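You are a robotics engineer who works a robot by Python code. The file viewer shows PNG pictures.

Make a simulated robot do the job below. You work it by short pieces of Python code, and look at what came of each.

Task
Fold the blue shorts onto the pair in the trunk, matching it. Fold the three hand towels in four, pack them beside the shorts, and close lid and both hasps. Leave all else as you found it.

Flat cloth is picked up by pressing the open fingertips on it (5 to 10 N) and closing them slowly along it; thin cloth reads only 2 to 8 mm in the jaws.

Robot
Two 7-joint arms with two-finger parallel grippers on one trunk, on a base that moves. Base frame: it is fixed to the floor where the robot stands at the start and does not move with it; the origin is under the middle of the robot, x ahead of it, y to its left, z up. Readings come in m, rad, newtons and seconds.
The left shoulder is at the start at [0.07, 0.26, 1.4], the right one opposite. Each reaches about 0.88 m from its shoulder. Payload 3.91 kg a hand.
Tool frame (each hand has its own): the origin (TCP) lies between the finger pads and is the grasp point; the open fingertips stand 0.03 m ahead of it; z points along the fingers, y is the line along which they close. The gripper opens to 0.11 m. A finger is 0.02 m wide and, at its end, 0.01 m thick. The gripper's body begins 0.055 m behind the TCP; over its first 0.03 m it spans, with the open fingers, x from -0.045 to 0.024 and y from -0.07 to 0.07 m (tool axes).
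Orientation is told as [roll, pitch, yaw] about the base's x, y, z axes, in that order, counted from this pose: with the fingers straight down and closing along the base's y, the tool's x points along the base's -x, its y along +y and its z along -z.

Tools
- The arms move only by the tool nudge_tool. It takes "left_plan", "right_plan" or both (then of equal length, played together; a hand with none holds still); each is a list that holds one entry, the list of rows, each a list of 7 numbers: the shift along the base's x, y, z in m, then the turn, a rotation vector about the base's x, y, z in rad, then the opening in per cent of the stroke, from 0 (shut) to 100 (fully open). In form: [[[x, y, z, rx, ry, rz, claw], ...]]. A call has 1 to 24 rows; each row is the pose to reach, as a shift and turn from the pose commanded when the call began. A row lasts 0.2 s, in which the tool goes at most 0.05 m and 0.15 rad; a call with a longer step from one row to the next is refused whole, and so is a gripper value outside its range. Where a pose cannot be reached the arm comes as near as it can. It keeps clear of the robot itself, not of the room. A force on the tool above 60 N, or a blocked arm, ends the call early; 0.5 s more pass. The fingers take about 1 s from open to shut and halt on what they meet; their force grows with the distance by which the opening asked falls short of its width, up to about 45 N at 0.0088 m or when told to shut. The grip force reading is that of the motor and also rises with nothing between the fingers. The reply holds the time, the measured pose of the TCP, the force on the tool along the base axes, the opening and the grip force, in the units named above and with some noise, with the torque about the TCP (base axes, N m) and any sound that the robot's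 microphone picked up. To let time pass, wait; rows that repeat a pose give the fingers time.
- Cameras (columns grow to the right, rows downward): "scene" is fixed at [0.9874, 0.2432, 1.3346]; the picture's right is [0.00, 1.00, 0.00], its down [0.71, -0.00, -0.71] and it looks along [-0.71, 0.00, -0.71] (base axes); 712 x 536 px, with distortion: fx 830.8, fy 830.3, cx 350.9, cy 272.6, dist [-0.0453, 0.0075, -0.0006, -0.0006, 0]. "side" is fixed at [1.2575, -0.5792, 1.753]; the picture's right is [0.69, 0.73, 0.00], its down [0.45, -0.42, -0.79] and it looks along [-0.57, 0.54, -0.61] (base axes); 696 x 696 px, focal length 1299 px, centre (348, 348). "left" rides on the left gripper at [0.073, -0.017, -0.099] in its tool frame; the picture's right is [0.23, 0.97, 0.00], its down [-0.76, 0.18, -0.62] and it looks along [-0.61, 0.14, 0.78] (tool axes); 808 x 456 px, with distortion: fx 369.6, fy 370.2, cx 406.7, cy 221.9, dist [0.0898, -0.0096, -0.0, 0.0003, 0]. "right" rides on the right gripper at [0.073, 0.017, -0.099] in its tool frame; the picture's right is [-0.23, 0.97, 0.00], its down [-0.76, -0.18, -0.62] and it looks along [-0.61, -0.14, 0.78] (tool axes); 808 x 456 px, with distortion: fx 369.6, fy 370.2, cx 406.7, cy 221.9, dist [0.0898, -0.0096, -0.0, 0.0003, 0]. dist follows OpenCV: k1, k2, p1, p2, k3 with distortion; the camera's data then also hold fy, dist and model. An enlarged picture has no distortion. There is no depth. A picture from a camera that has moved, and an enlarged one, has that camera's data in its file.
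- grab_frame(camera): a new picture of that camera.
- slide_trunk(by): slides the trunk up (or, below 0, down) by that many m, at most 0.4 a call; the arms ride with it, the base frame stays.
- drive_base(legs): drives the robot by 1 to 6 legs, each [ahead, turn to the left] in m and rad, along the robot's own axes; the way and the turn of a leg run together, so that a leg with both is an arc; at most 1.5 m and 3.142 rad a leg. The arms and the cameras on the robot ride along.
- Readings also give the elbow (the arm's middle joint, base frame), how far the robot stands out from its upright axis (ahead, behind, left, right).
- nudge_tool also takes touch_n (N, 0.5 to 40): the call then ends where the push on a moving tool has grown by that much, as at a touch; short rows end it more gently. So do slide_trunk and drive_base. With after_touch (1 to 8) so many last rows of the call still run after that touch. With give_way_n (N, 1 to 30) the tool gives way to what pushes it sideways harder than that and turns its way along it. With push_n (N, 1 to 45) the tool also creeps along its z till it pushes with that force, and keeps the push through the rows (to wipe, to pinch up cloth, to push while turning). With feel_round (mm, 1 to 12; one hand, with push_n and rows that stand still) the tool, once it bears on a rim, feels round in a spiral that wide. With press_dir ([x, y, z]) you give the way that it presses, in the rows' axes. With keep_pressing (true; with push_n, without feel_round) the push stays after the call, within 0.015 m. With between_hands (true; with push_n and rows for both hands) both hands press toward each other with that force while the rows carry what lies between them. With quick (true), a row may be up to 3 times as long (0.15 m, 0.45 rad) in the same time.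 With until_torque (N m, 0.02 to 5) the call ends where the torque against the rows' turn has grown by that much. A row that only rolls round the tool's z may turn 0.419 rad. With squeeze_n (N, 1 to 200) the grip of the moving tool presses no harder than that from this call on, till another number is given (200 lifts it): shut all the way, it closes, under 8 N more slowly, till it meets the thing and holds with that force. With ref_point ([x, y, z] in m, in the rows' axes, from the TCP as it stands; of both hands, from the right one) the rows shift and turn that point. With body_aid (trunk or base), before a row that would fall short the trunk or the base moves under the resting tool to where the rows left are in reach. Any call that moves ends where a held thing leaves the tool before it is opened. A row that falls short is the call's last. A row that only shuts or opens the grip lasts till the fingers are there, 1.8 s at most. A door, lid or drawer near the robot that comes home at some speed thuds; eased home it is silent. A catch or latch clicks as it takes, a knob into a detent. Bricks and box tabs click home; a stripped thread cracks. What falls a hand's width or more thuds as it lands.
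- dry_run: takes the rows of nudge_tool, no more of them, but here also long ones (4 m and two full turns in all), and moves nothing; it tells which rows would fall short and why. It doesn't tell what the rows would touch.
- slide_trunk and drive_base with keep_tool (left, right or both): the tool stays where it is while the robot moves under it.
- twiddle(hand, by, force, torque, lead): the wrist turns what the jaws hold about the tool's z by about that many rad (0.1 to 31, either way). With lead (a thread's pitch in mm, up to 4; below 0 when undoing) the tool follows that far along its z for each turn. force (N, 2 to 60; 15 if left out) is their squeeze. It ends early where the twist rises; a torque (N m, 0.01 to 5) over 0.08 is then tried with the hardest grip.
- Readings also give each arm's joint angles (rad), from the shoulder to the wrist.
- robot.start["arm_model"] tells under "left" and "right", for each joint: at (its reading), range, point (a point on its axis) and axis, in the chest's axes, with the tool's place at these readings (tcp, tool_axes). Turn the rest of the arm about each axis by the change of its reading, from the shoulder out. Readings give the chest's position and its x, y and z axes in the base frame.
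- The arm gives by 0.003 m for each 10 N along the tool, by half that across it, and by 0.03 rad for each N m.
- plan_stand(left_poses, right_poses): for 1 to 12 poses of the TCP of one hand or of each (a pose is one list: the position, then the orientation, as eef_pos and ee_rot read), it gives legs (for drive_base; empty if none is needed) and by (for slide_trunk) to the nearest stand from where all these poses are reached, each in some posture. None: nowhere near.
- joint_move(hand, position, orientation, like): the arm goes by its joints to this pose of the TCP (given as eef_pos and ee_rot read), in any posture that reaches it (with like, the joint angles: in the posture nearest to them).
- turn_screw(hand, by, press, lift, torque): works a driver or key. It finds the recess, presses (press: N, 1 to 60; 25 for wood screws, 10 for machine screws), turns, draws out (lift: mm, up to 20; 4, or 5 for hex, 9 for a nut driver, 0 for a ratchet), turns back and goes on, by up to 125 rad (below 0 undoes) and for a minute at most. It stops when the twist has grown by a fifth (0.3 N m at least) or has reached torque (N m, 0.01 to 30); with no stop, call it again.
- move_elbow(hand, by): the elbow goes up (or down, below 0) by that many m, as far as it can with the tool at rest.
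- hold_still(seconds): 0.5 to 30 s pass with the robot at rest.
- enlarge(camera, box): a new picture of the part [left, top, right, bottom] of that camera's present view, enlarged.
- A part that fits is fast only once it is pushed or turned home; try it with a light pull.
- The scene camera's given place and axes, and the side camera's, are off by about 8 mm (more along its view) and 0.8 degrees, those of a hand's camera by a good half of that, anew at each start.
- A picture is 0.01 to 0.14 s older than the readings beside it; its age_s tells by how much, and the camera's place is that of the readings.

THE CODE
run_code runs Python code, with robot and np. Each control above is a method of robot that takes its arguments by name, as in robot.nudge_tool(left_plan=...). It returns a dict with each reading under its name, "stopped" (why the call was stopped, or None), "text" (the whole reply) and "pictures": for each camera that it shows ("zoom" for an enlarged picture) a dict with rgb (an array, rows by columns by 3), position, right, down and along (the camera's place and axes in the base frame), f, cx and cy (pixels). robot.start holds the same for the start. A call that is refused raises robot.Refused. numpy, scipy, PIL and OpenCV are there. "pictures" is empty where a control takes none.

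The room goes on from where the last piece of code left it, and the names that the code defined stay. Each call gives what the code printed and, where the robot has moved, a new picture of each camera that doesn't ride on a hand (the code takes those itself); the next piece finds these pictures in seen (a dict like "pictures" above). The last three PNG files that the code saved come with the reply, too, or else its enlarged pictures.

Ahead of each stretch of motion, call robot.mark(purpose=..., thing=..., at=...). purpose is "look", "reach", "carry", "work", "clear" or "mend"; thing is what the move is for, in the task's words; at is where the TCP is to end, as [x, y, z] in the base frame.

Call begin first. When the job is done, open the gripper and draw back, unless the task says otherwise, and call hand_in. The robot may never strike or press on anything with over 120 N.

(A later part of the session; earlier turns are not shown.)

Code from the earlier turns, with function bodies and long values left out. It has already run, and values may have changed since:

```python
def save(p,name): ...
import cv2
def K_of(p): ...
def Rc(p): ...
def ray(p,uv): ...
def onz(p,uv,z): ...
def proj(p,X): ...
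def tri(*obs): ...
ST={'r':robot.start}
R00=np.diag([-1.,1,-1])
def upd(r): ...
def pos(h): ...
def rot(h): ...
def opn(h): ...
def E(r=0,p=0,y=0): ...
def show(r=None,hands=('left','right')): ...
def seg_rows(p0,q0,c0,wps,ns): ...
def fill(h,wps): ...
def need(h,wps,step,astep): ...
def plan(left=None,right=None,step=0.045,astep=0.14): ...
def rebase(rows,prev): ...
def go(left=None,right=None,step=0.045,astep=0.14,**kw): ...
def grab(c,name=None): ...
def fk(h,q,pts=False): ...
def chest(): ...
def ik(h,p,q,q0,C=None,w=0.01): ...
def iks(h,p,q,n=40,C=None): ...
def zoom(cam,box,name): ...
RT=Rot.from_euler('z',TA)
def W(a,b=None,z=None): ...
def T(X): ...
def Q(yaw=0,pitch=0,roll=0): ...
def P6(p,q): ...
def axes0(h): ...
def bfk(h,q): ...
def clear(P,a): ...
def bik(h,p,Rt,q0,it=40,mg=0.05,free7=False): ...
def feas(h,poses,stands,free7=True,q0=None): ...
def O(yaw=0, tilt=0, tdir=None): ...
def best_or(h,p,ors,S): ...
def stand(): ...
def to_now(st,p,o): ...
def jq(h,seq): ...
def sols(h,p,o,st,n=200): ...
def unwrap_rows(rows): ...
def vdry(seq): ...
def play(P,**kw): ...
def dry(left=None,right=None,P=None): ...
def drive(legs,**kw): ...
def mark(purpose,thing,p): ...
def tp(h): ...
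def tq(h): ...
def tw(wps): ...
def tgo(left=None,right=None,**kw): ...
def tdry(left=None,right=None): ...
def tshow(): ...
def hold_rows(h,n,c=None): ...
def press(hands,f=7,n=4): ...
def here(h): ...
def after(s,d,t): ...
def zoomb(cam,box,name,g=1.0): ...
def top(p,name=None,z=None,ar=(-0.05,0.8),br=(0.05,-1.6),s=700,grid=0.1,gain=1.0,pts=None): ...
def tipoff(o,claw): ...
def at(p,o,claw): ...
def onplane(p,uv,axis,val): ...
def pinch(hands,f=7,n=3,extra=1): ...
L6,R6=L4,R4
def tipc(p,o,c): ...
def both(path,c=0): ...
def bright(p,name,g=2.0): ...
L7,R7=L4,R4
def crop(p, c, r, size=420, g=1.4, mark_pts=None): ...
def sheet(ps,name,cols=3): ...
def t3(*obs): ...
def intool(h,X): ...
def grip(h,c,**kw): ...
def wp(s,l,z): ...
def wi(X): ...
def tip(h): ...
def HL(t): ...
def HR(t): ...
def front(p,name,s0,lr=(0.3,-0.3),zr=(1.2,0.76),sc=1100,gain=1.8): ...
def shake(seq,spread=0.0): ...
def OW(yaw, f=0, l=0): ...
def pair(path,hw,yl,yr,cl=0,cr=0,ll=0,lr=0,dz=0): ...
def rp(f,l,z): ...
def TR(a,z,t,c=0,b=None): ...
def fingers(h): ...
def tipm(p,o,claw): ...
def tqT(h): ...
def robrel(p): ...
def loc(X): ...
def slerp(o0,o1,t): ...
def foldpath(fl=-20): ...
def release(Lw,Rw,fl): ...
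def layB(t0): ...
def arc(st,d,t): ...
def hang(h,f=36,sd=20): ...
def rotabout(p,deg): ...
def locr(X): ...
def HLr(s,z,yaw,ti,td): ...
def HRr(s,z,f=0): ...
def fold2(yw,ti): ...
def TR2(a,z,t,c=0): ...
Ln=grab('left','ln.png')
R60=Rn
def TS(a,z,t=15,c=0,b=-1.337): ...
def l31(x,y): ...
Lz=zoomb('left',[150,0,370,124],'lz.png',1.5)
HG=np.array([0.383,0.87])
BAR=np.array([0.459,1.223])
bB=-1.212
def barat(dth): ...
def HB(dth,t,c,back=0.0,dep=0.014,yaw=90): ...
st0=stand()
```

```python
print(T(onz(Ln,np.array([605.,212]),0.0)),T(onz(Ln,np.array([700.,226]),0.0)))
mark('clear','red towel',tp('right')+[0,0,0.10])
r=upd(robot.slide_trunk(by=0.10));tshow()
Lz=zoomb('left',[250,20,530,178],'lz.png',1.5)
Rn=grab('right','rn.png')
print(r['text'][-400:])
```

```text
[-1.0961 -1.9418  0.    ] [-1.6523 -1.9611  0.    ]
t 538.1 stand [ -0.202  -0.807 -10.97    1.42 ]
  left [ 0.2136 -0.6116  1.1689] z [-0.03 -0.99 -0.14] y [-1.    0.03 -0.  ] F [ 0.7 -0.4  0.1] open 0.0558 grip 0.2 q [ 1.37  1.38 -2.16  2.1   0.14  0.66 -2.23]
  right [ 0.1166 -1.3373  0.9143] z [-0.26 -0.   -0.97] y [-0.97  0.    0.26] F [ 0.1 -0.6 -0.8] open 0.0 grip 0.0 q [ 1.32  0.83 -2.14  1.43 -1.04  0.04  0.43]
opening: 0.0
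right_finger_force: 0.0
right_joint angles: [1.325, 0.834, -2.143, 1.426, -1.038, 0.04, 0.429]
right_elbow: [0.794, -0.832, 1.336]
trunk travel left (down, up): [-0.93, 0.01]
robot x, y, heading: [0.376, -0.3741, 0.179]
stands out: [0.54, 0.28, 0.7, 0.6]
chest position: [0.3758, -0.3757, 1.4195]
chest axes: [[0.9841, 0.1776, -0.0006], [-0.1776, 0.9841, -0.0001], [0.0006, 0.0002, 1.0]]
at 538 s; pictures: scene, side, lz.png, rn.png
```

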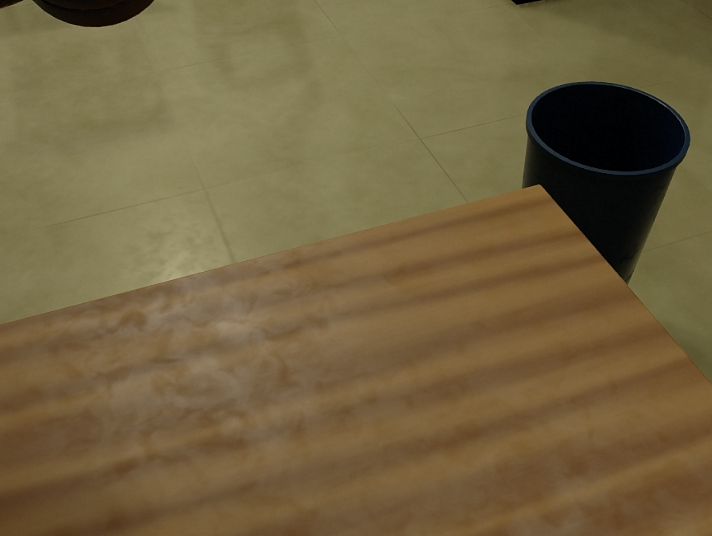

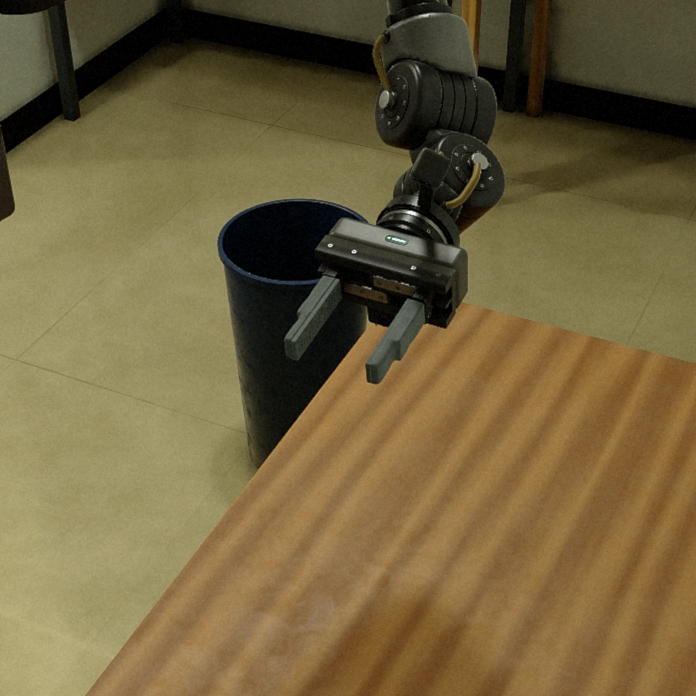

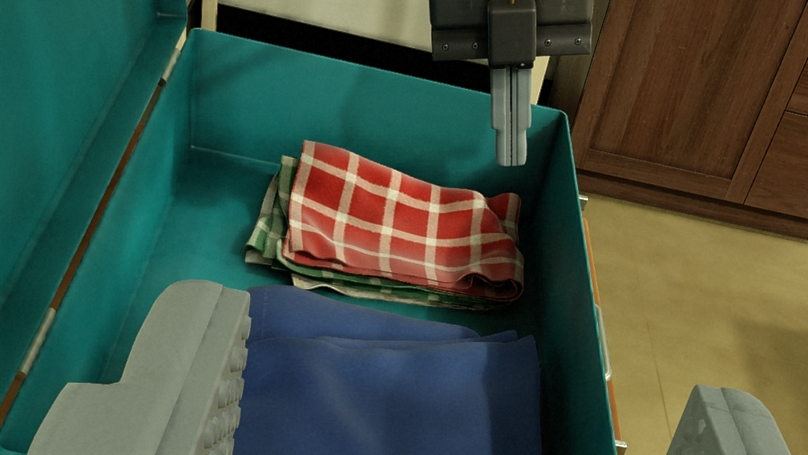

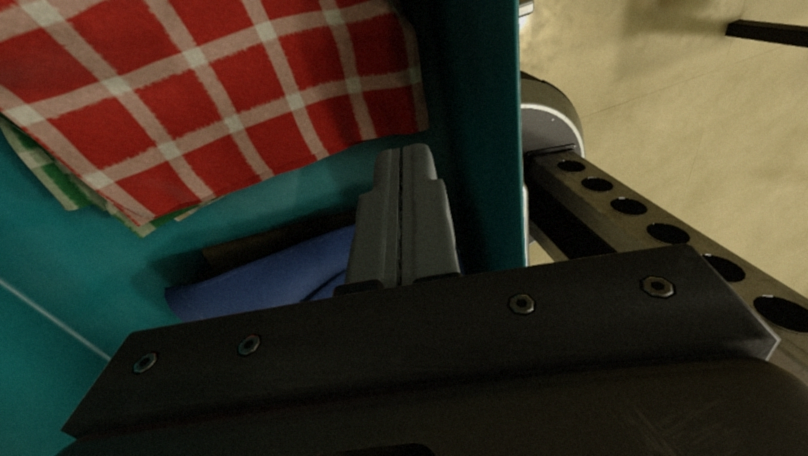

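```python
mark('reach','lid',HB(0,35,35,0.10)[0])
drive([(-0.09,0)],keep_tool='right');tshow()
w1=tipc((0.215,-1.245,1.17),O(90,12,0),30)
w2=HB(0,35,35,0.10)
r=tdry(right=[w1,w2,HB(0,35,35)]+[HB(d,35+35*d/100,10) for d in range(10,101,10)])
if 'every row' in r['text']:
    tgo(right=[w1],step=0.045,astep=0.12)
    R61=grab('right','rn.png')
    _=top(R61,'tp.png',z=0.79,ar=(0.0,0.45),br=(-0.88,-1.55),s=1300,grid=0.05,gain=1.5)
```

```text
drive None [ -0.2894  -0.7903 -11.0228   1.4196]
t 540.5 stand [ -0.289  -0.79  -11.023   1.42 ]
  left [ 0.1265 -0.5951  1.1696] z [-0.03 -0.99 -0.14] y [-1.    0.03 -0.  ] F [ 0.7 -0.3 -0.3] open 0.0558 grip 0.1 q [ 1.37  1.39 -2.16  2.1   0.14  0.66 -2.23]
  right [ 0.1168 -1.3378  0.9152] z [-0.26 -0.   -0.97] y [-0.97  0.    0.26] F [-0.2 -0.7 -0.7] open 0.0 grip 0.1 q [ 1.31  0.6  -2.16  0.96 -1.09  0.28  0.25]
every row is in reach
t 543.2 stand [ -0.288  -0.791 -11.023   1.42 ]
  left [ 0.1273 -0.5954  1.1695] z [-0.03 -0.99 -0.14] y [-1.    0.03 -0.  ] F [ 0.4 -0.1 -0.1] open 0.0558 grip 0.1 q [ 1.37  1.38 -2.16  2.1   0.14  0.66 -2.23]
  right [ 0.2094 -1.2446  1.1988] z [ 0.21  0.   -0.98] y [-0.98  0.   -0.21] F [ 0.2 -0.7 -0.7] open 0.0331 grip 0.0 q [ 1.88  0.8  -1.94  1.71 -1.23  0.05  0.71]
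at 543 s; pictures: scene, side, rn.png, tp.png
```

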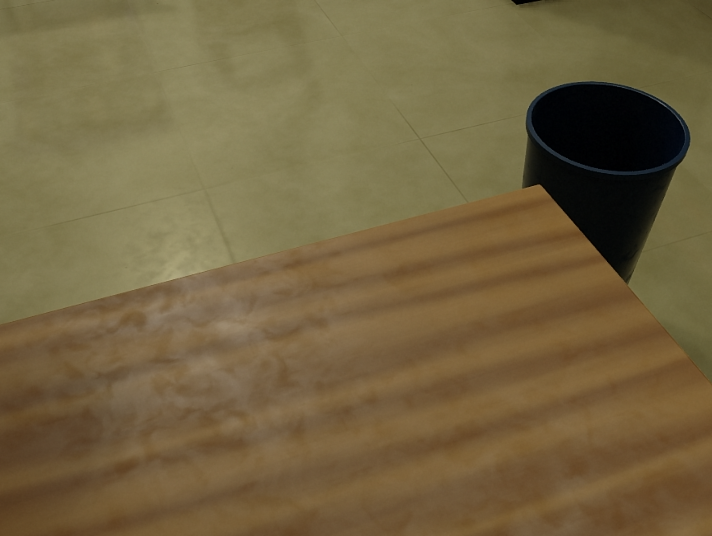

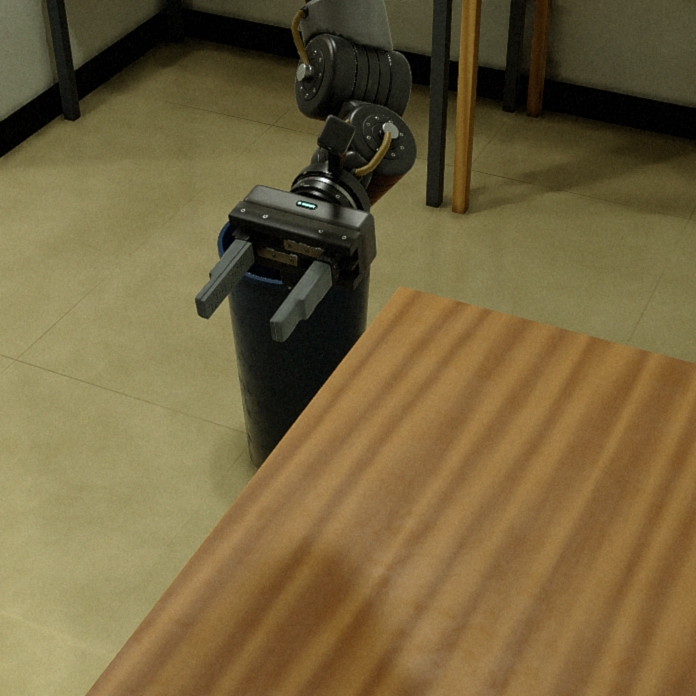

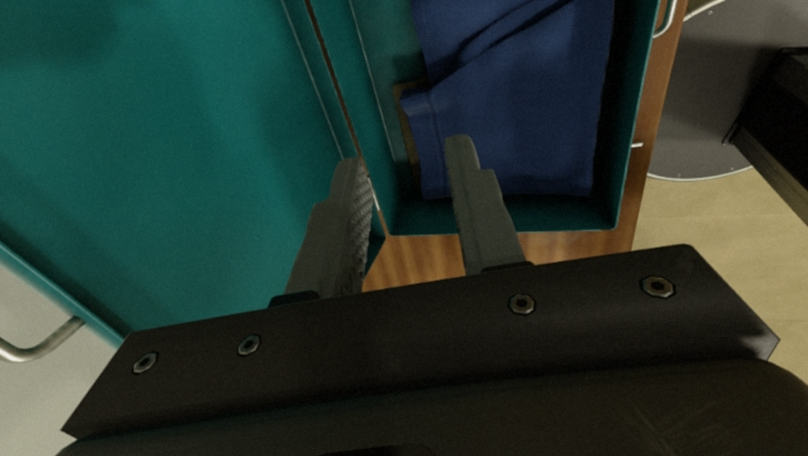

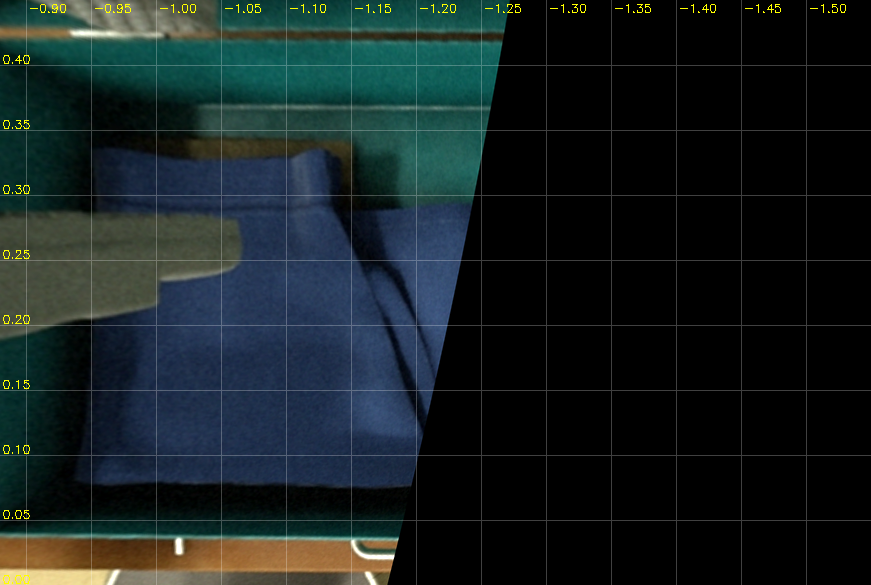

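```python
for t0,t1 in [(22,70),(28,70)]:
    r=tdry(right=[HB(0,t0,22,0.085),HB(0,t0,22)]+[HB(d,t0+(t1-t0)*d/100,10) for d in range(10,101,10)])
w2=HB(0,30,22,0.085)
r=tdry(right=[w2,HB(0,30,22)])
if 'every row' in r['text']:
    tgo(right=[tipc((0.32,-1.225,1.255),O(90,22,0),25),w2],step=0.045,astep=0.12)
    R62=grab('right','rn.png')
```

```text
every row is in reach
every row is in reach
every row is in reach
t 546.2 stand [ -0.289  -0.79  -11.023   1.42 ]
  left [ 0.1271 -0.595   1.1694] z [-0.03 -0.99 -0.14] y [-1.    0.03 -0.  ] F [ 0.8 -0.4 -0.5] open 0.0558 grip 0.0 q [ 1.37  1.38 -2.16  2.1   0.14  0.66 -2.23]
  right [ 0.4089 -1.2126  1.3103] z [ 0.5  -0.   -0.87] y [-0.87 -0.   -0.5 ] F [ 0.2 -0.9 -0.4] open 0.023 grip 0.0 q [ 1.9   0.42 -1.92  0.99 -1.07  0.15  0.46]
at 546 s; pictures: scene, side, rn.png
```

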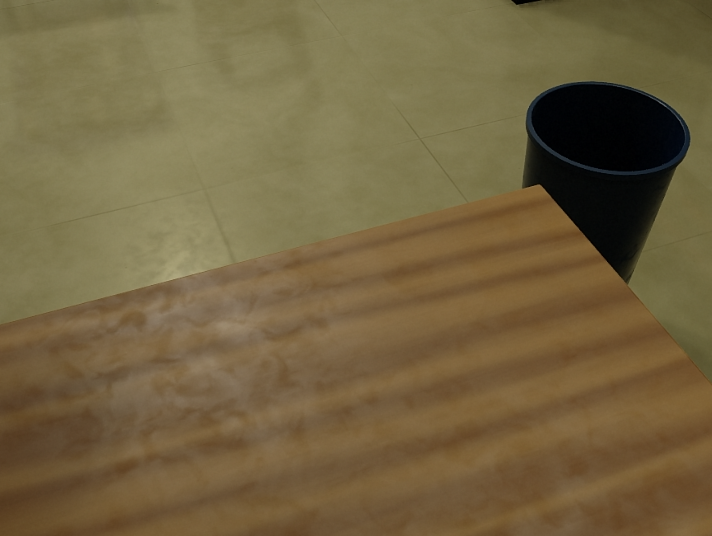

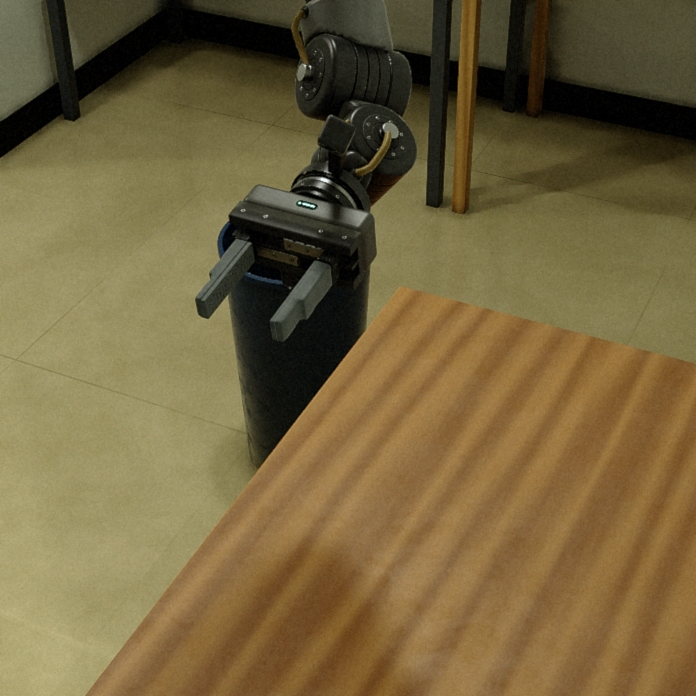

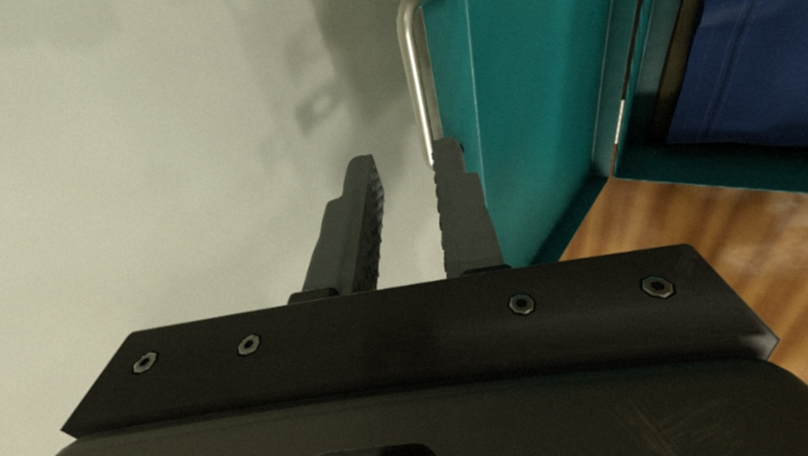

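```python
def line2(p,uv):
    o,v=ray(p,np.array(uv,float));o=T(o);v=RT.inv().apply(v);d=v[[0,2]]/np.linalg.norm(v[[0,2]]);return o[[0,2]],d
def inter2(obs):
    A=[];B=[]
    for p,uv in obs:
        o,d=line2(p,uv);n=np.array([-d[1],d[0]]);A.append(n);B.append(n@o)
    x=np.linalg.lstsq(np.array(A),np.array(B),rcond=None)[0];return x,(np.array(A)@x-np.array(B)).round(4)
def big(p,box,k,name,g=1.3):
    im=p['rgb'][box[1]:box[3],box[0]:box[2]];save(dict(rgb=np.clip(cv2.resize(im,None,fx=k,fy=k,interpolation=cv2.INTER_CUBIC)*g,0,255).astype(np.uint8)),name)
big(R62,(370,0,500,190),4,'a.png',1.0);big(R61,(0,280,130,400),5,'b.png');big(R6,(0,220,150,320),5,'c.png')
print(inter2([(R62,(410,50)),(R62,(426,130)),(R61,(1,349)),(R6,(20,262)),(R6,(60,287))]))
```

```text
(array([0.4525, 1.2211]), array([-0.    , -0.0001,  0.001 , -0.0002, -0.0006]))
at 546 s; pictures: a.png, b.png, c.png
```

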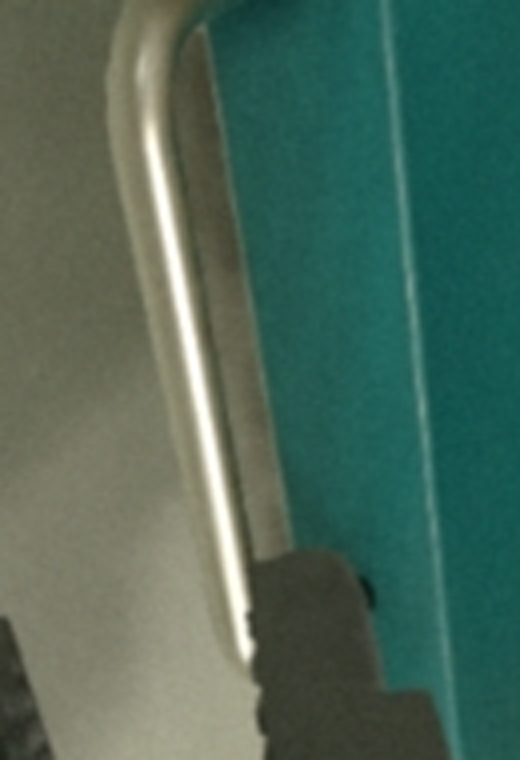

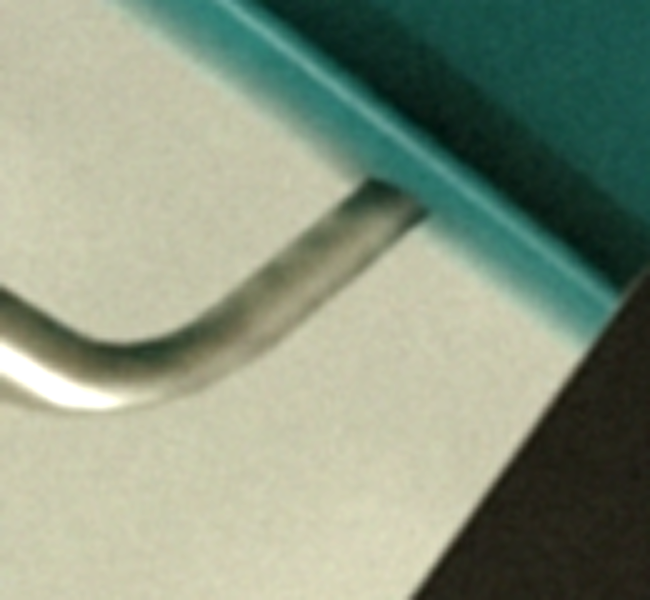

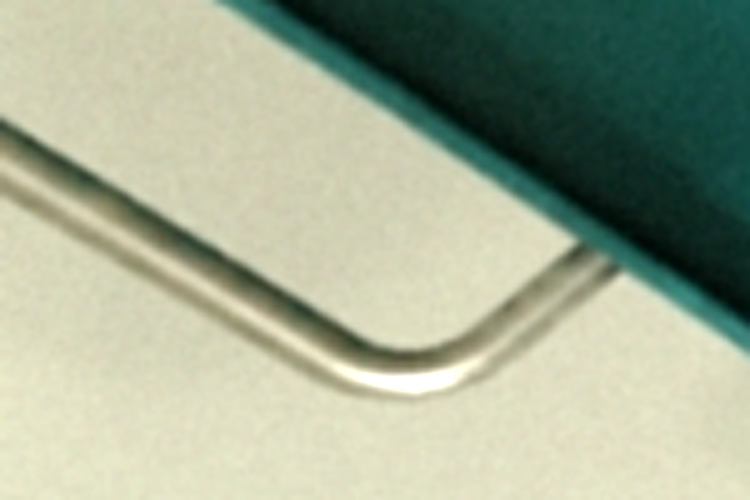

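```python
print(onplane(R62,np.array([408.,8]),2,1.219),onplane(R62,np.array([432.,163]),2,1.219))
print('rim',inter2([(R62,(469,30)),(R62,(478,130)),(R61,(60,290)),(R6,(90,241))]))
for uv in [(422,10),(441,130)]: print('outer edge',onplane(R62,np.array(uv,float),2,1.19))
M=tq('right').as_matrix()@R00;c=tp('right');op=ST['r']['right_opening']
for sy in (1,-1):
    print(sy,[proj(R62,W(c+M@np.array([sx*0.01,sy*op/2,0.03]))).round(0) for sx in (1,0,-1)])
big(R62,(320,120,500,230),4,'a.png',1.3)
print(T(np.array(R62['position'])))
```

```text
[ 0.4505 -1.2552  1.219 ] [ 0.4546 -1.1727  1.219 ]
rim (array([0.4354, 1.1895]), array([ 0.0004, -0.0003, -0.0001,  0.0001]))
outer edge [ 0.4603 -1.2481  1.19  ]
outer edge [ 0.4614 -1.1793  1.19  ]
1 [array([432., 140.]), array([436., 163.]), array([441., 184.])]
-1 [array([373., 153.]), array([380., 175.]), array([386., 195.])]
[ 0.3451 -1.2858  1.3874]
at 546 s; pictures: a.png
```

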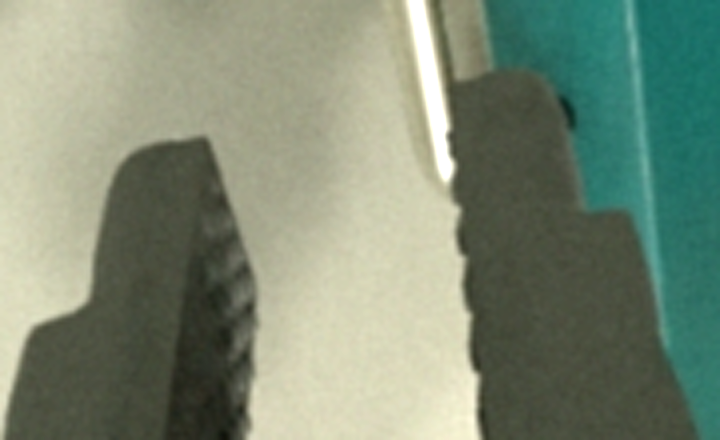

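```python
HG=np.array([0.383,0.869]);BAR=np.array([0.4525,1.221]);bB=-1.213
wps=[HB(0,29,22,0.03,0.013),HB(0,28,22,0.0,0.013)]
r=tdry(right=wps+[HB(d,28+42*d/100,10,0,0.013) for d in range(10,101,10)])
if 'every row' in r['text']:
    mark('reach','lid',wps[-1][0])
    tgo(right=wps,step=0.02,astep=0.1)
    R63=grab('right','rn.png')
```

```text
every row is in reach
t 547.8 stand [ -0.289  -0.791 -11.023   1.42 ]
  left [ 0.127  -0.5952  1.1696] z [-0.03 -0.99 -0.14] y [-1.    0.03 -0.  ] F [ 0.8 -0.5 -0.2] open 0.0558 grip 0.1 q [ 1.37  1.38 -2.16  2.1   0.14  0.66 -2.23]
  right [ 0.444  -1.213   1.2362] z [ 0.47  0.   -0.88] y [-0.88 -0.   -0.47] F [ 0.5 -1.  -0.3] open 0.023 grip 0.1 q [ 1.75  0.26 -2.    0.64 -0.98  0.28  0.35]
at 548 s; pictures: scene, side, rn.png
```

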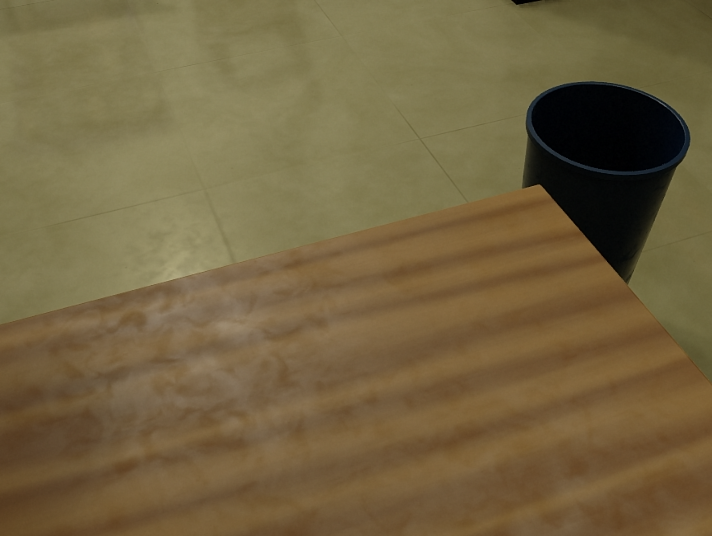

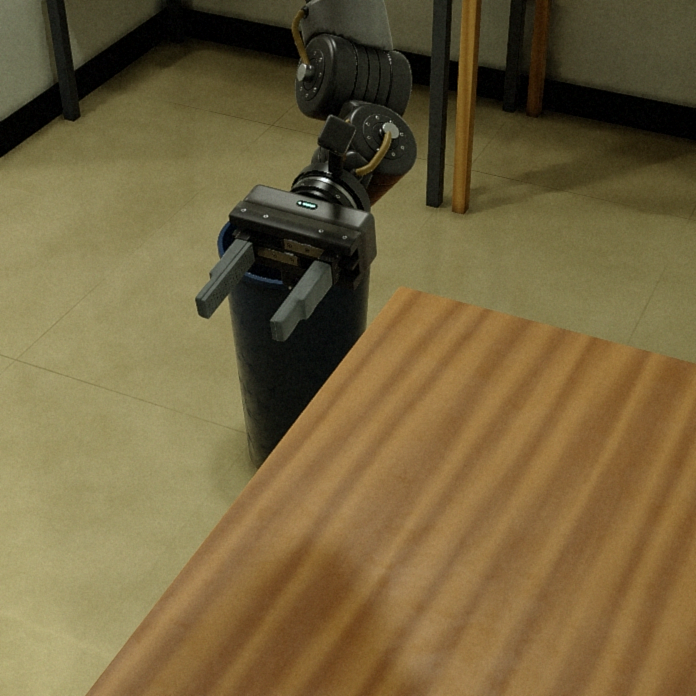

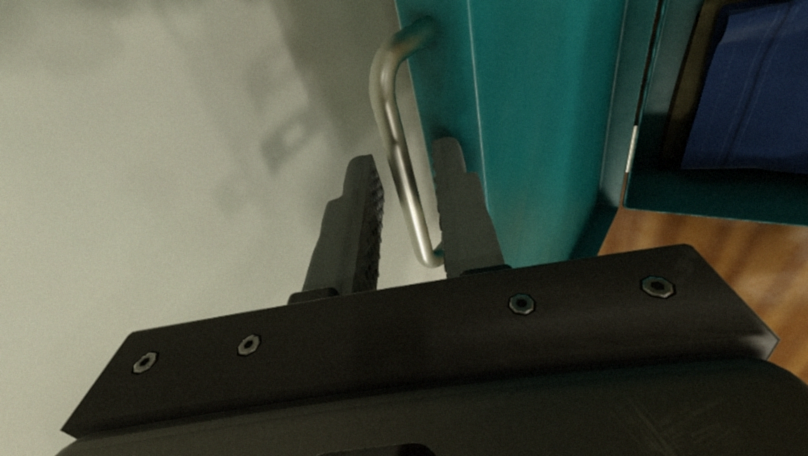

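```python
print(inter2([(R63,(388,100)),(R63,(417,225)),(R62,(410,50)),(R61,(1,349)),(R6,(20,262))]))
def LA(d,c=0): return HB(d,28+42*d/100,c,0,0.013)
mark('work','lid',LA(99.3)[0])
r=grip('right',0,squeeze_n=12)
if 0.003<r['right_opening']<0.013:
    r=tgo(right=[LA(d) for d in (1,3,6,10,14,18,22,26,30,34,38,41,43,44)],step=0.03,astep=0.1)
    print(r['stopped'],r['text'][-300:])
    R64=grab('right','rn.png');Ln=grab('left','ln.png')
```

```text
(array([0.452 , 1.2208]), array([ 0.0011, -0.0005, -0.0006,  0.0006, -0.0006]))
t 549.3 stand [ -0.289  -0.79  -11.028   1.42 ]
  left [ 0.1269 -0.5951  1.1695] z [-0.03 -0.99 -0.14] y [-1.    0.03 -0.  ] F [ 0.8 -0.1  0.1] open 0.0558 grip 0.1 q [ 1.37  1.38 -2.16  2.1   0.14  0.66 -2.23]
  right [ 0.4433 -1.213   1.2358] z [ 0.47 -0.   -0.88] y [-0.88  0.   -0.47] F [-2.1 -0.6 -0.5] open 0.0079 grip 8.2 q [ 1.75  0.26 -1.99  0.64 -0.98  0.28  0.35]
t 552.4 stand [ -0.289  -0.79  -11.023   1.42 ]
  left [ 0.127  -0.5949  1.1695] z [-0.03 -0.99 -0.14] y [-1.    0.03 -0.  ] F [ 0.6 -0.4  0. ] open 0.0558 grip 0.0 q [ 1.37  1.39 -2.16  2.1   0.14  0.66 -2.23]
  right [ 0.1766 -1.2113  1.1836] z [ 0.73  0.   -0.69] y [-0.69  0.   -0.73] F [-0.1  2.5 -2.6] open 0.0079 grip 8.6 q [ 1.69  1.11 -1.92  2.24 -0.73 -0.7   0.65]
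None a turn about the tool's z of: [2.269, -3.665]
trunk travel left (down, up): [-0.93, 0.01]
robot x, y, heading: [0.2887, -0.3918, 0.179]
stands out: [0.57, 0.28, 0.7, 0.66]
chest position: [0.2885, -0.391, 1.4196]
chest axes: [[0.9843, 0.1767, -0.0001], [-0.1767, 0.9843, -0.0004], [0.0, 0.0004, 1.0]]
at 552 s; pictures: scene, side, rn.png, ln.png
```

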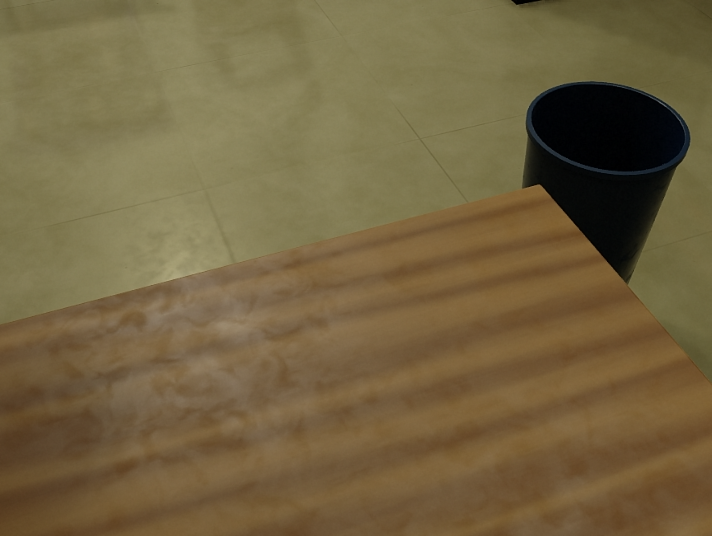

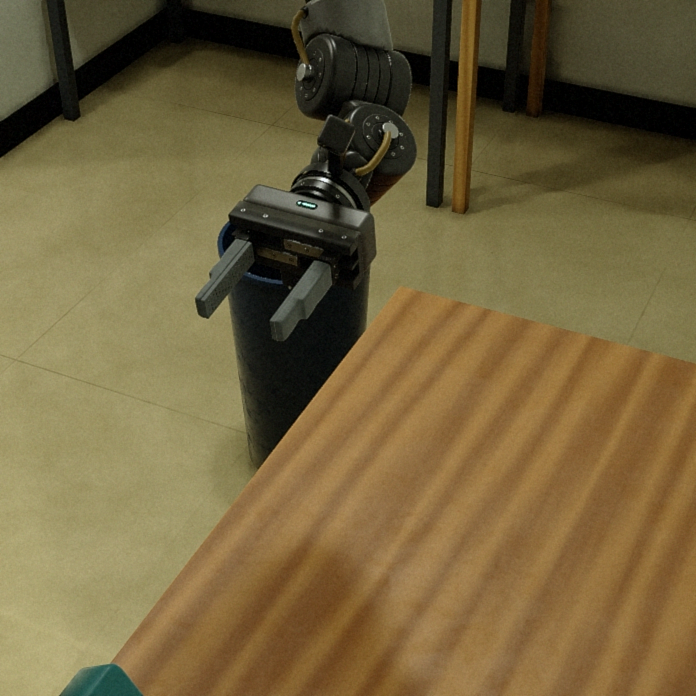

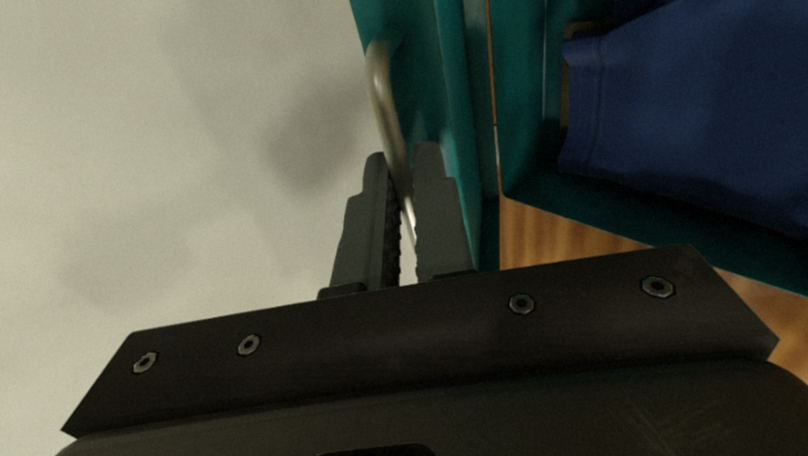

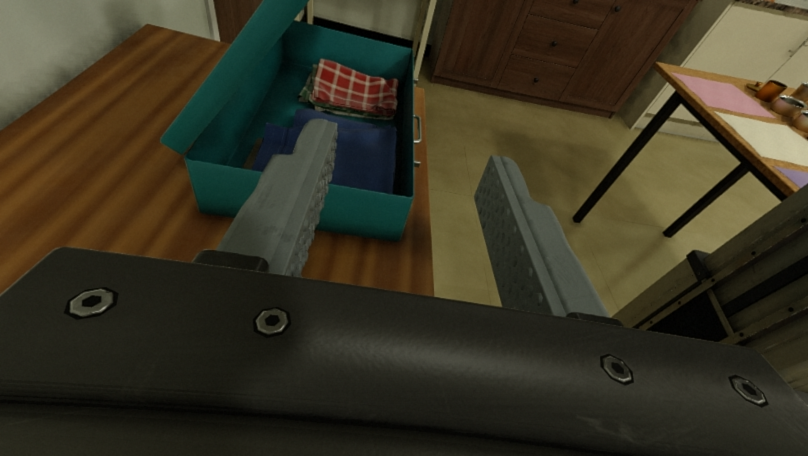

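```python
t3((Ln,(421,141)),(R61,(667,27)))
wps=[LA(d) for d in (46,49,53,57,61,65,69,73,77,81,85,88,91,93,94.5,95.5)]
r=tdry(right=wps+[LA(100)])
if 'every row' in r['text']:
    r=tgo(right=wps,step=0.03,astep=0.1)
    print(r['stopped'],[l for l in r['text'].split('\n') if 'sound' in l.lower()])
    R65=grab('right','rn.png');L65=grab('left');Lz=zoomb('left',[320,0,560,230],'lz.png',1.5)
```

```text
[ 0.026  -1.1663  0.8181] [0.0054, 0.0054]
every row is in reach
t 556.0 stand [ -0.289  -0.79  -11.023   1.42 ]
  left [ 0.1272 -0.5951  1.1695] z [-0.03 -0.99 -0.14] y [-1.    0.03 -0.  ] F [ 0.6 -0.   0.2] open 0.0558 grip 0.1 q [ 1.37  1.38 -2.16  2.1   0.14  0.66 -2.23]
  right [ 0.0101 -1.2133  0.9092] z [ 0.93  0.   -0.38] y [-0.38 -0.   -0.93] F [ 0.2  2.8 -5.8] open 0.0079 grip 7.9 q [ 0.4   0.95 -1.98  1.72  1.25 -0.31 -0.66]
None []
at 556 s; pictures: scene, side, rn.png, lz.png
```

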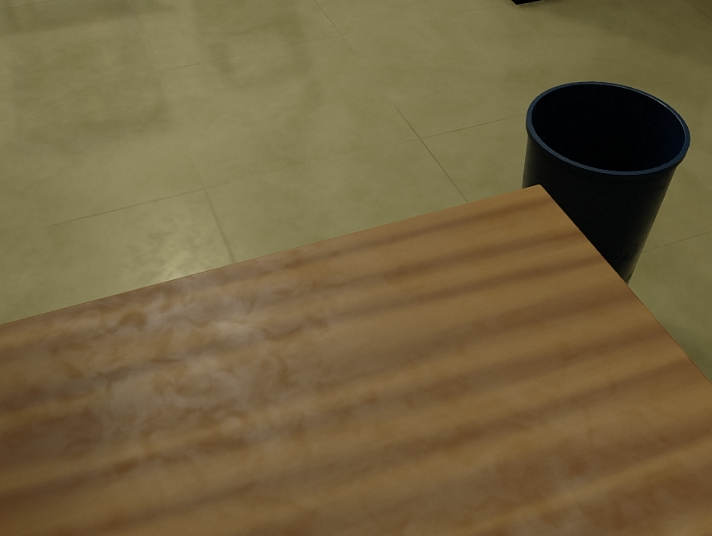

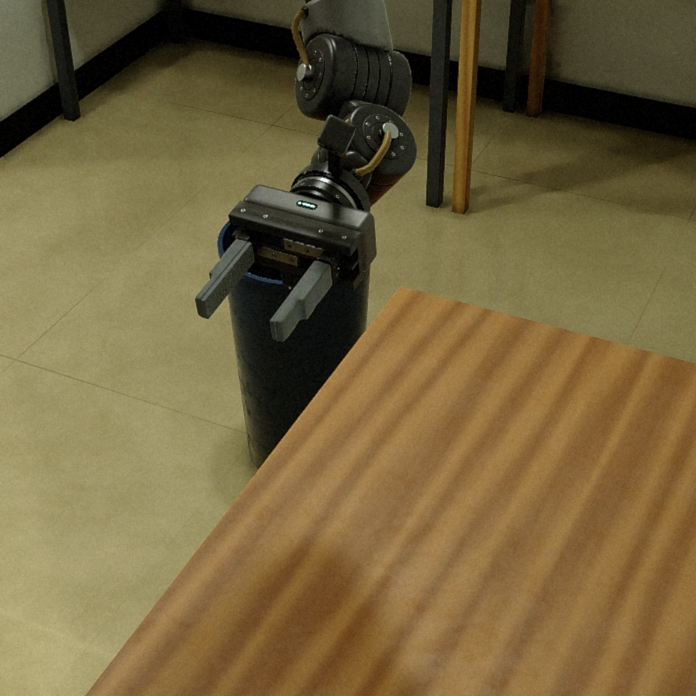

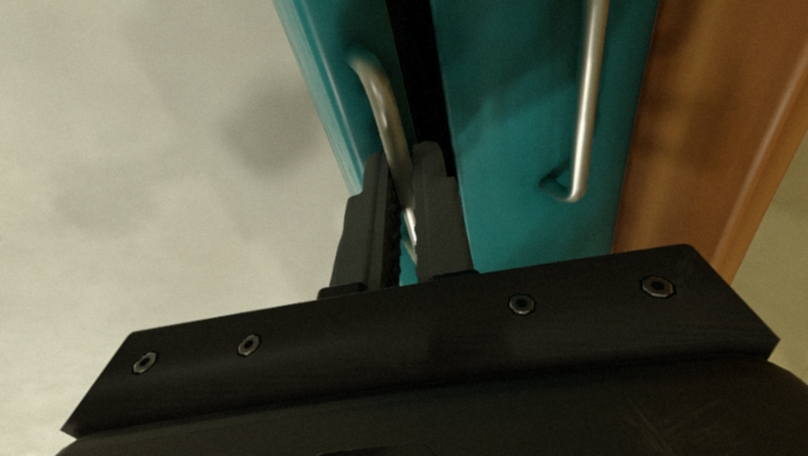

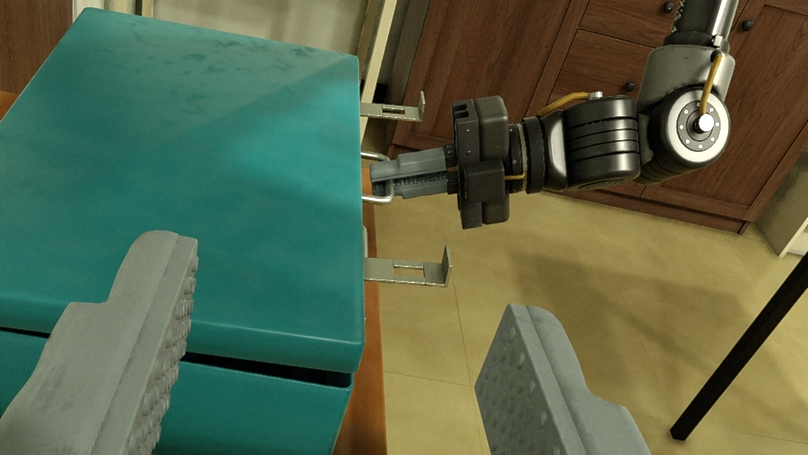

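```python
wps=[LA(d) for d in (96.3,97.1,97.8,98.4,98.9,99.4,99.9,100.3)]
r=tgo(right=wps,step=0.03,astep=0.1,touch_n=5)
print(r['stopped'],[l for l in r['text'].split('\n') if 'sound' in l.lower()])
R66=grab('right','rn.png');Lz66=zoomb('left',[320,0,560,230],'lz.png',1.5)
```

```text
STOP: stopped in row 7 (right hand): the force on the tool changed by as much as was asked; the commanded pose now lies on the row's line, as far along as the tool got
t 557.9 stand [ -0.288  -0.79  -11.016   1.419]
  left [ 0.1272 -0.5946  1.1692] z [-0.03 -0.99 -0.14] y [-1.    0.03 -0.  ] F [ 0.4 -0.3 -0.1] open 0.0558 grip 0.2 q [ 1.37  1.39 -2.16  2.1   0.14  0.66 -2.23]
  right [ 0.0087 -1.2134  0.8914] z [ 0.94 -0.   -0.35] y [-0.35 -0.   -0.94] F [ 2.5  1.5 -3.2] open 0.0079 grip 7.7 q [ 0.3   0.91 -1.87  1.61  1.24 -0.24 -0.63]
stopped in row 7 (right hand): the force on the tool changed by as much as was asked; the commanded pose now lies on the row's line, as far along as the tool got []
at 558 s; pictures: scene, side, rn.png, lz.png
```

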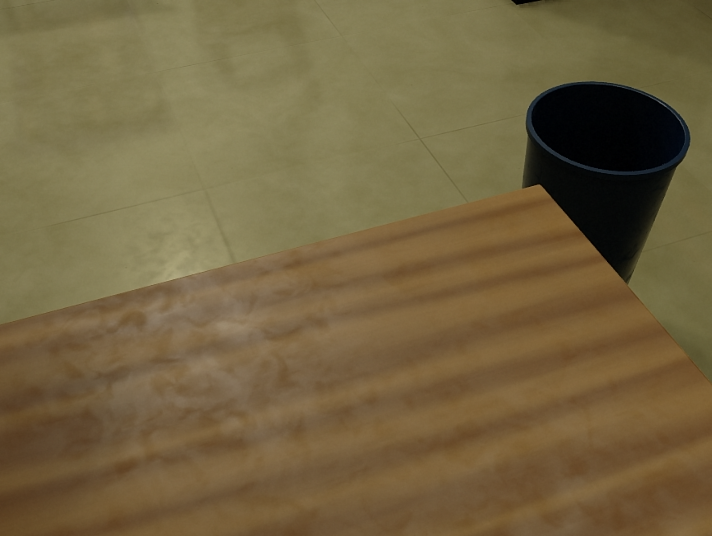

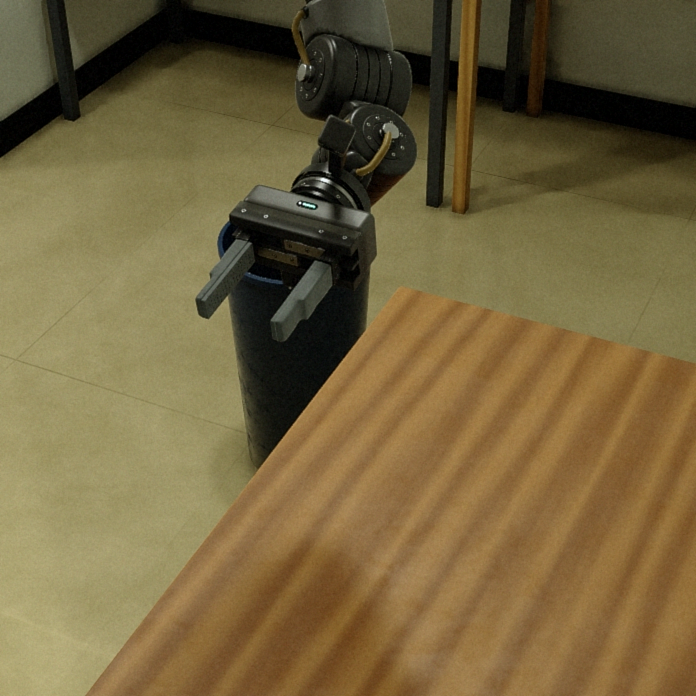

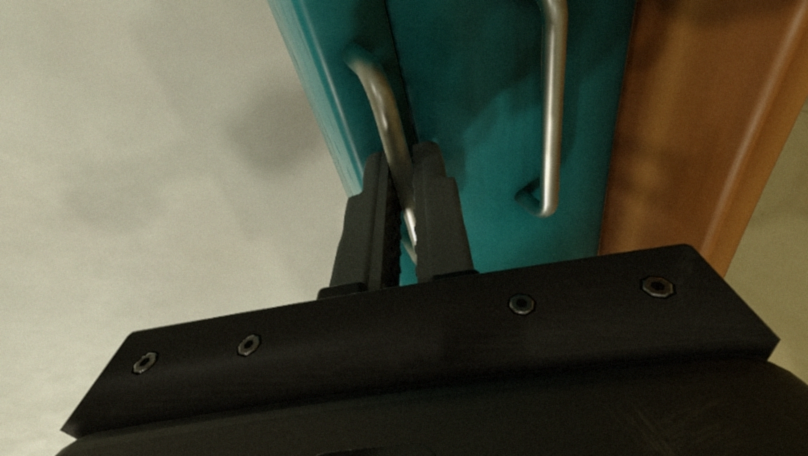

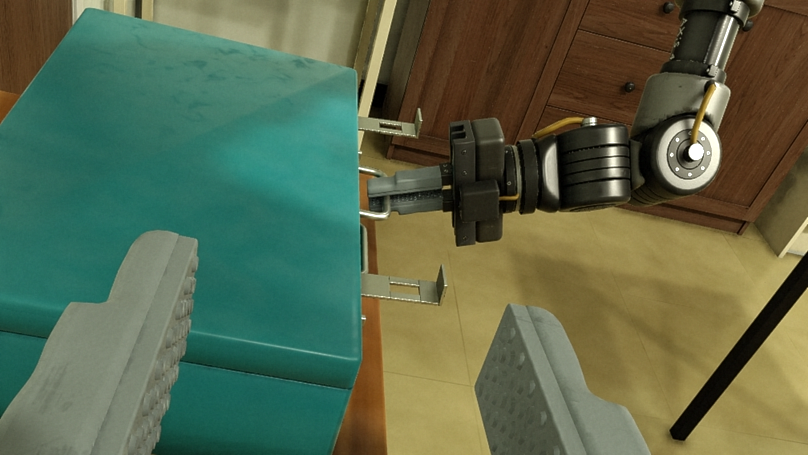

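```python
H1=zoomb('left',[405,120,475,175],'h1.png',1.4)
H2=zoomb('left',[405,40,475,95],'h2.png',1.4)
```

```text
at 558 s; pictures: h1.png, h2.png
```

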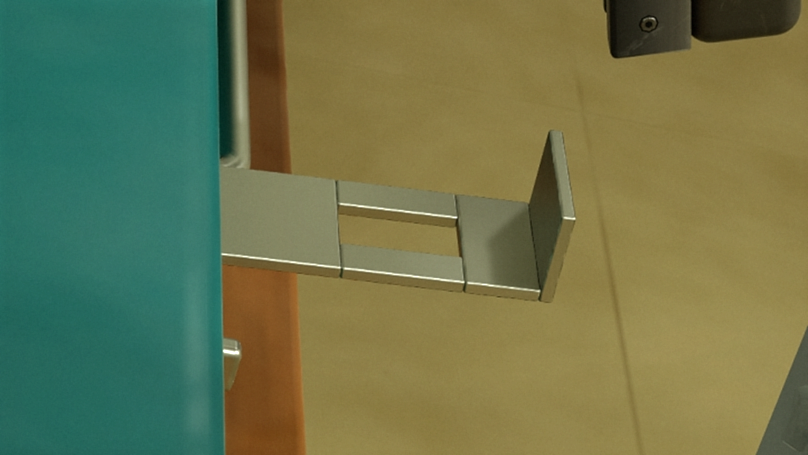

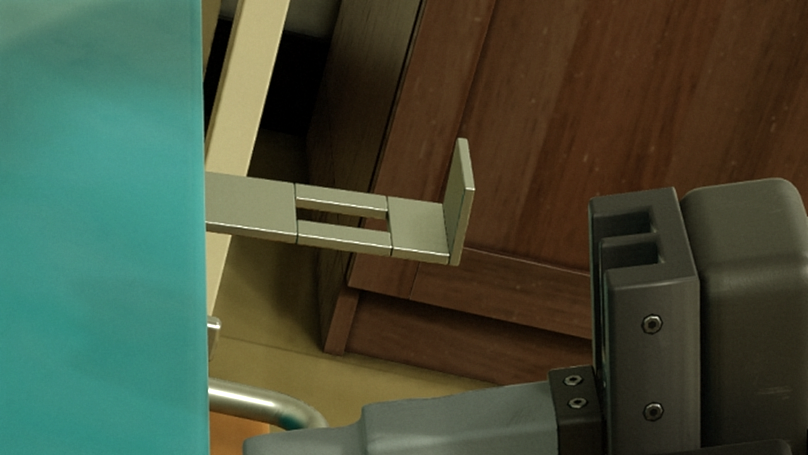

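```python
print('stapleL');t3((H1,(240,346)),(R61,(641,145)))
print('stapleR');t3((H2,(220,323)),(R60,(555,88)))
for P,b0,near,far,tab in [(H1,-1.056,[(223,254),(341,266),(465,282),(539,291)],[(221,168),(336,180),(456,195),(528,202)],[(570,219),(555,131)]),(H2,-1.370,[(207,224),(297,234),(391,246),(448,253)],[(205,171),(295,183),(388,196),(443,202)],[(470,190),(463,139)])]:
    best=min(np.arange(0.86,0.91,0.0005),key=lambda z:abs((onplane(P,np.array(near[1],float),2,z)[1]+onplane(P,np.array(far[1],float),2,z)[1])/2-b0))
    print('z',best)
    N=onplane(P,np.array(near,float),2,best);F=onplane(P,np.array(far,float),2,best);print(N.round(4));print(F.round(4))
    print('tab top',onplane(P,np.array(tab[0],float),1,N[3,1]),onplane(P,np.array(tab[1],float),1,F[3,1]))
Hs=zoomb('left',[380,130,470,220],'h1.png',1.4)
big(R60,(500,60,600,130),7,'a.png',1.3)
```

```text
stapleL
[ 0.0375 -1.0516  0.8501] [0.0049, 0.0049]
stapleR
[ 0.0345 -1.372   0.8491] [0.003, 0.003]
z 0.8849999999999972
[[ 0.0454 -1.0365  0.885 ]
 [ 0.0198 -1.0403  0.885 ]
 [-0.0075 -1.0433  0.885 ]
 [-0.0241 -1.0453  0.885 ]]
[[ 0.0454 -1.0673  0.885 ]
 [ 0.0197 -1.0714  0.885 ]
 [-0.0077 -1.0748  0.885 ]
 [-0.0244 -1.0777  0.885 ]]
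tab top [-0.0246 -1.0453  0.904 ] [-0.0243 -1.0777  0.9038]
z 0.886999999999997
[[ 0.0451 -1.3472  0.887 ]
 [ 0.0199 -1.3538  0.887 ]
 [-0.0069 -1.3598  0.887 ]
 [-0.0234 -1.3637  0.887 ]]
[[ 0.0453 -1.3797  0.887 ]
 [ 0.0195 -1.3855  0.887 ]
 [-0.0077 -1.3911  0.887 ]
 [-0.024  -1.3957  0.887 ]]
tab top [-0.024  -1.3637  0.9051] [-0.0242 -1.3957  0.9052]
at 558 s; pictures: h1.png, a.png
```

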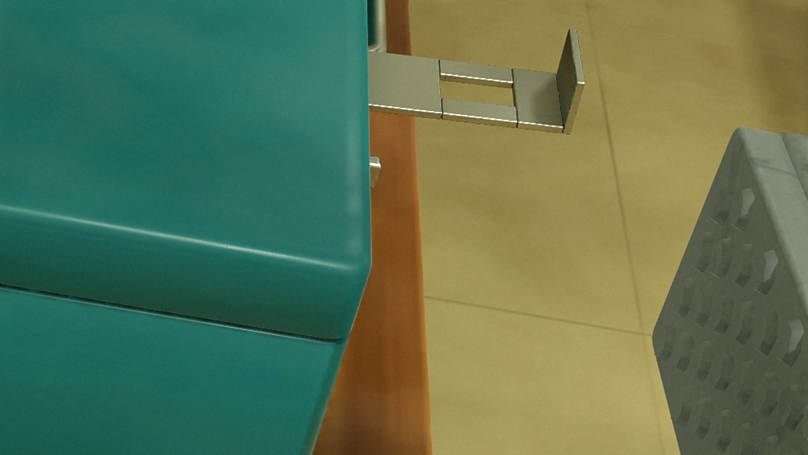

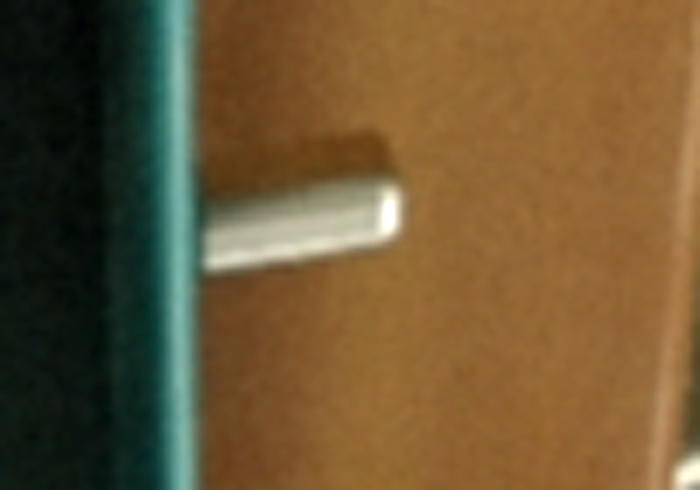

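```python
HH=np.array([0.053,0.884]);HL,Hh=0.079,0.020
def edge(phi):
    s,c=np.sin(np.radians(phi)),np.cos(np.radians(phi));return HH+HL*np.array([-s,-c])+Hh*np.array([-c,s])
def htilt(phi): return 66-(66-22)*phi/95
def HP(phi,b,back=0.0,c=0):
    q=edge(phi);o=O(90,htilt(phi),0);z=(o.as_matrix()@R00)[:,2]
    return tipc(np.array([q[0],b,q[1]])-z*back,o,c)
bR,bL=-1.371,-1.055
o=tq('right');zz=(o.as_matrix()@R00)[:,2];p0=tp('right')
out=[(p0,o,20),(p0-zz*0.035,o,20)]
over=[tipc((-0.025,-1.27,0.935),O(90,48,0),8),tipc((-0.036,-1.34,0.945),O(90,30,0),0),HP(95,bR,0.025)]
pushR=[HP(f,bR) for f in (95,75,55,35,15,0)]
mid=[HP(0,bR,0.04),tipc((-0.04,-1.25,0.90),O(90,45,0),0),tipc((-0.04,-1.12,0.945),O(90,28,0),0),HP(95,bL,0.025)]
pushL=[HP(f,bL) for f in (95,75,55,35,15,0)]
r=tdry(right=out+over+pushR+mid+pushL)
if 'every row' in r['text']:
    mark('clear','lid',out[-1][0])
    tgo(right=out,step=0.02,astep=0.1)
    R67=grab('right')
    mark('reach','hasp',over[-1][0])
    tgo(right=over,step=0.035,astep=0.12)
    R68=grab('right','rn.png');save(R67,'a.png');H2=zoomb('left',[405,20,495,90],'h2.png',1.4)
```

```text
right hand would fall short: row 21 (row 21: joint 5 at its end (1 is at the shoulder); short by 0.027 m and 0.14 rad; another posture of the arm reaches the last pose; with body_aid the robot looks for a place from which the rows are in reach)
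at 558 s; pictures: scene, side
```

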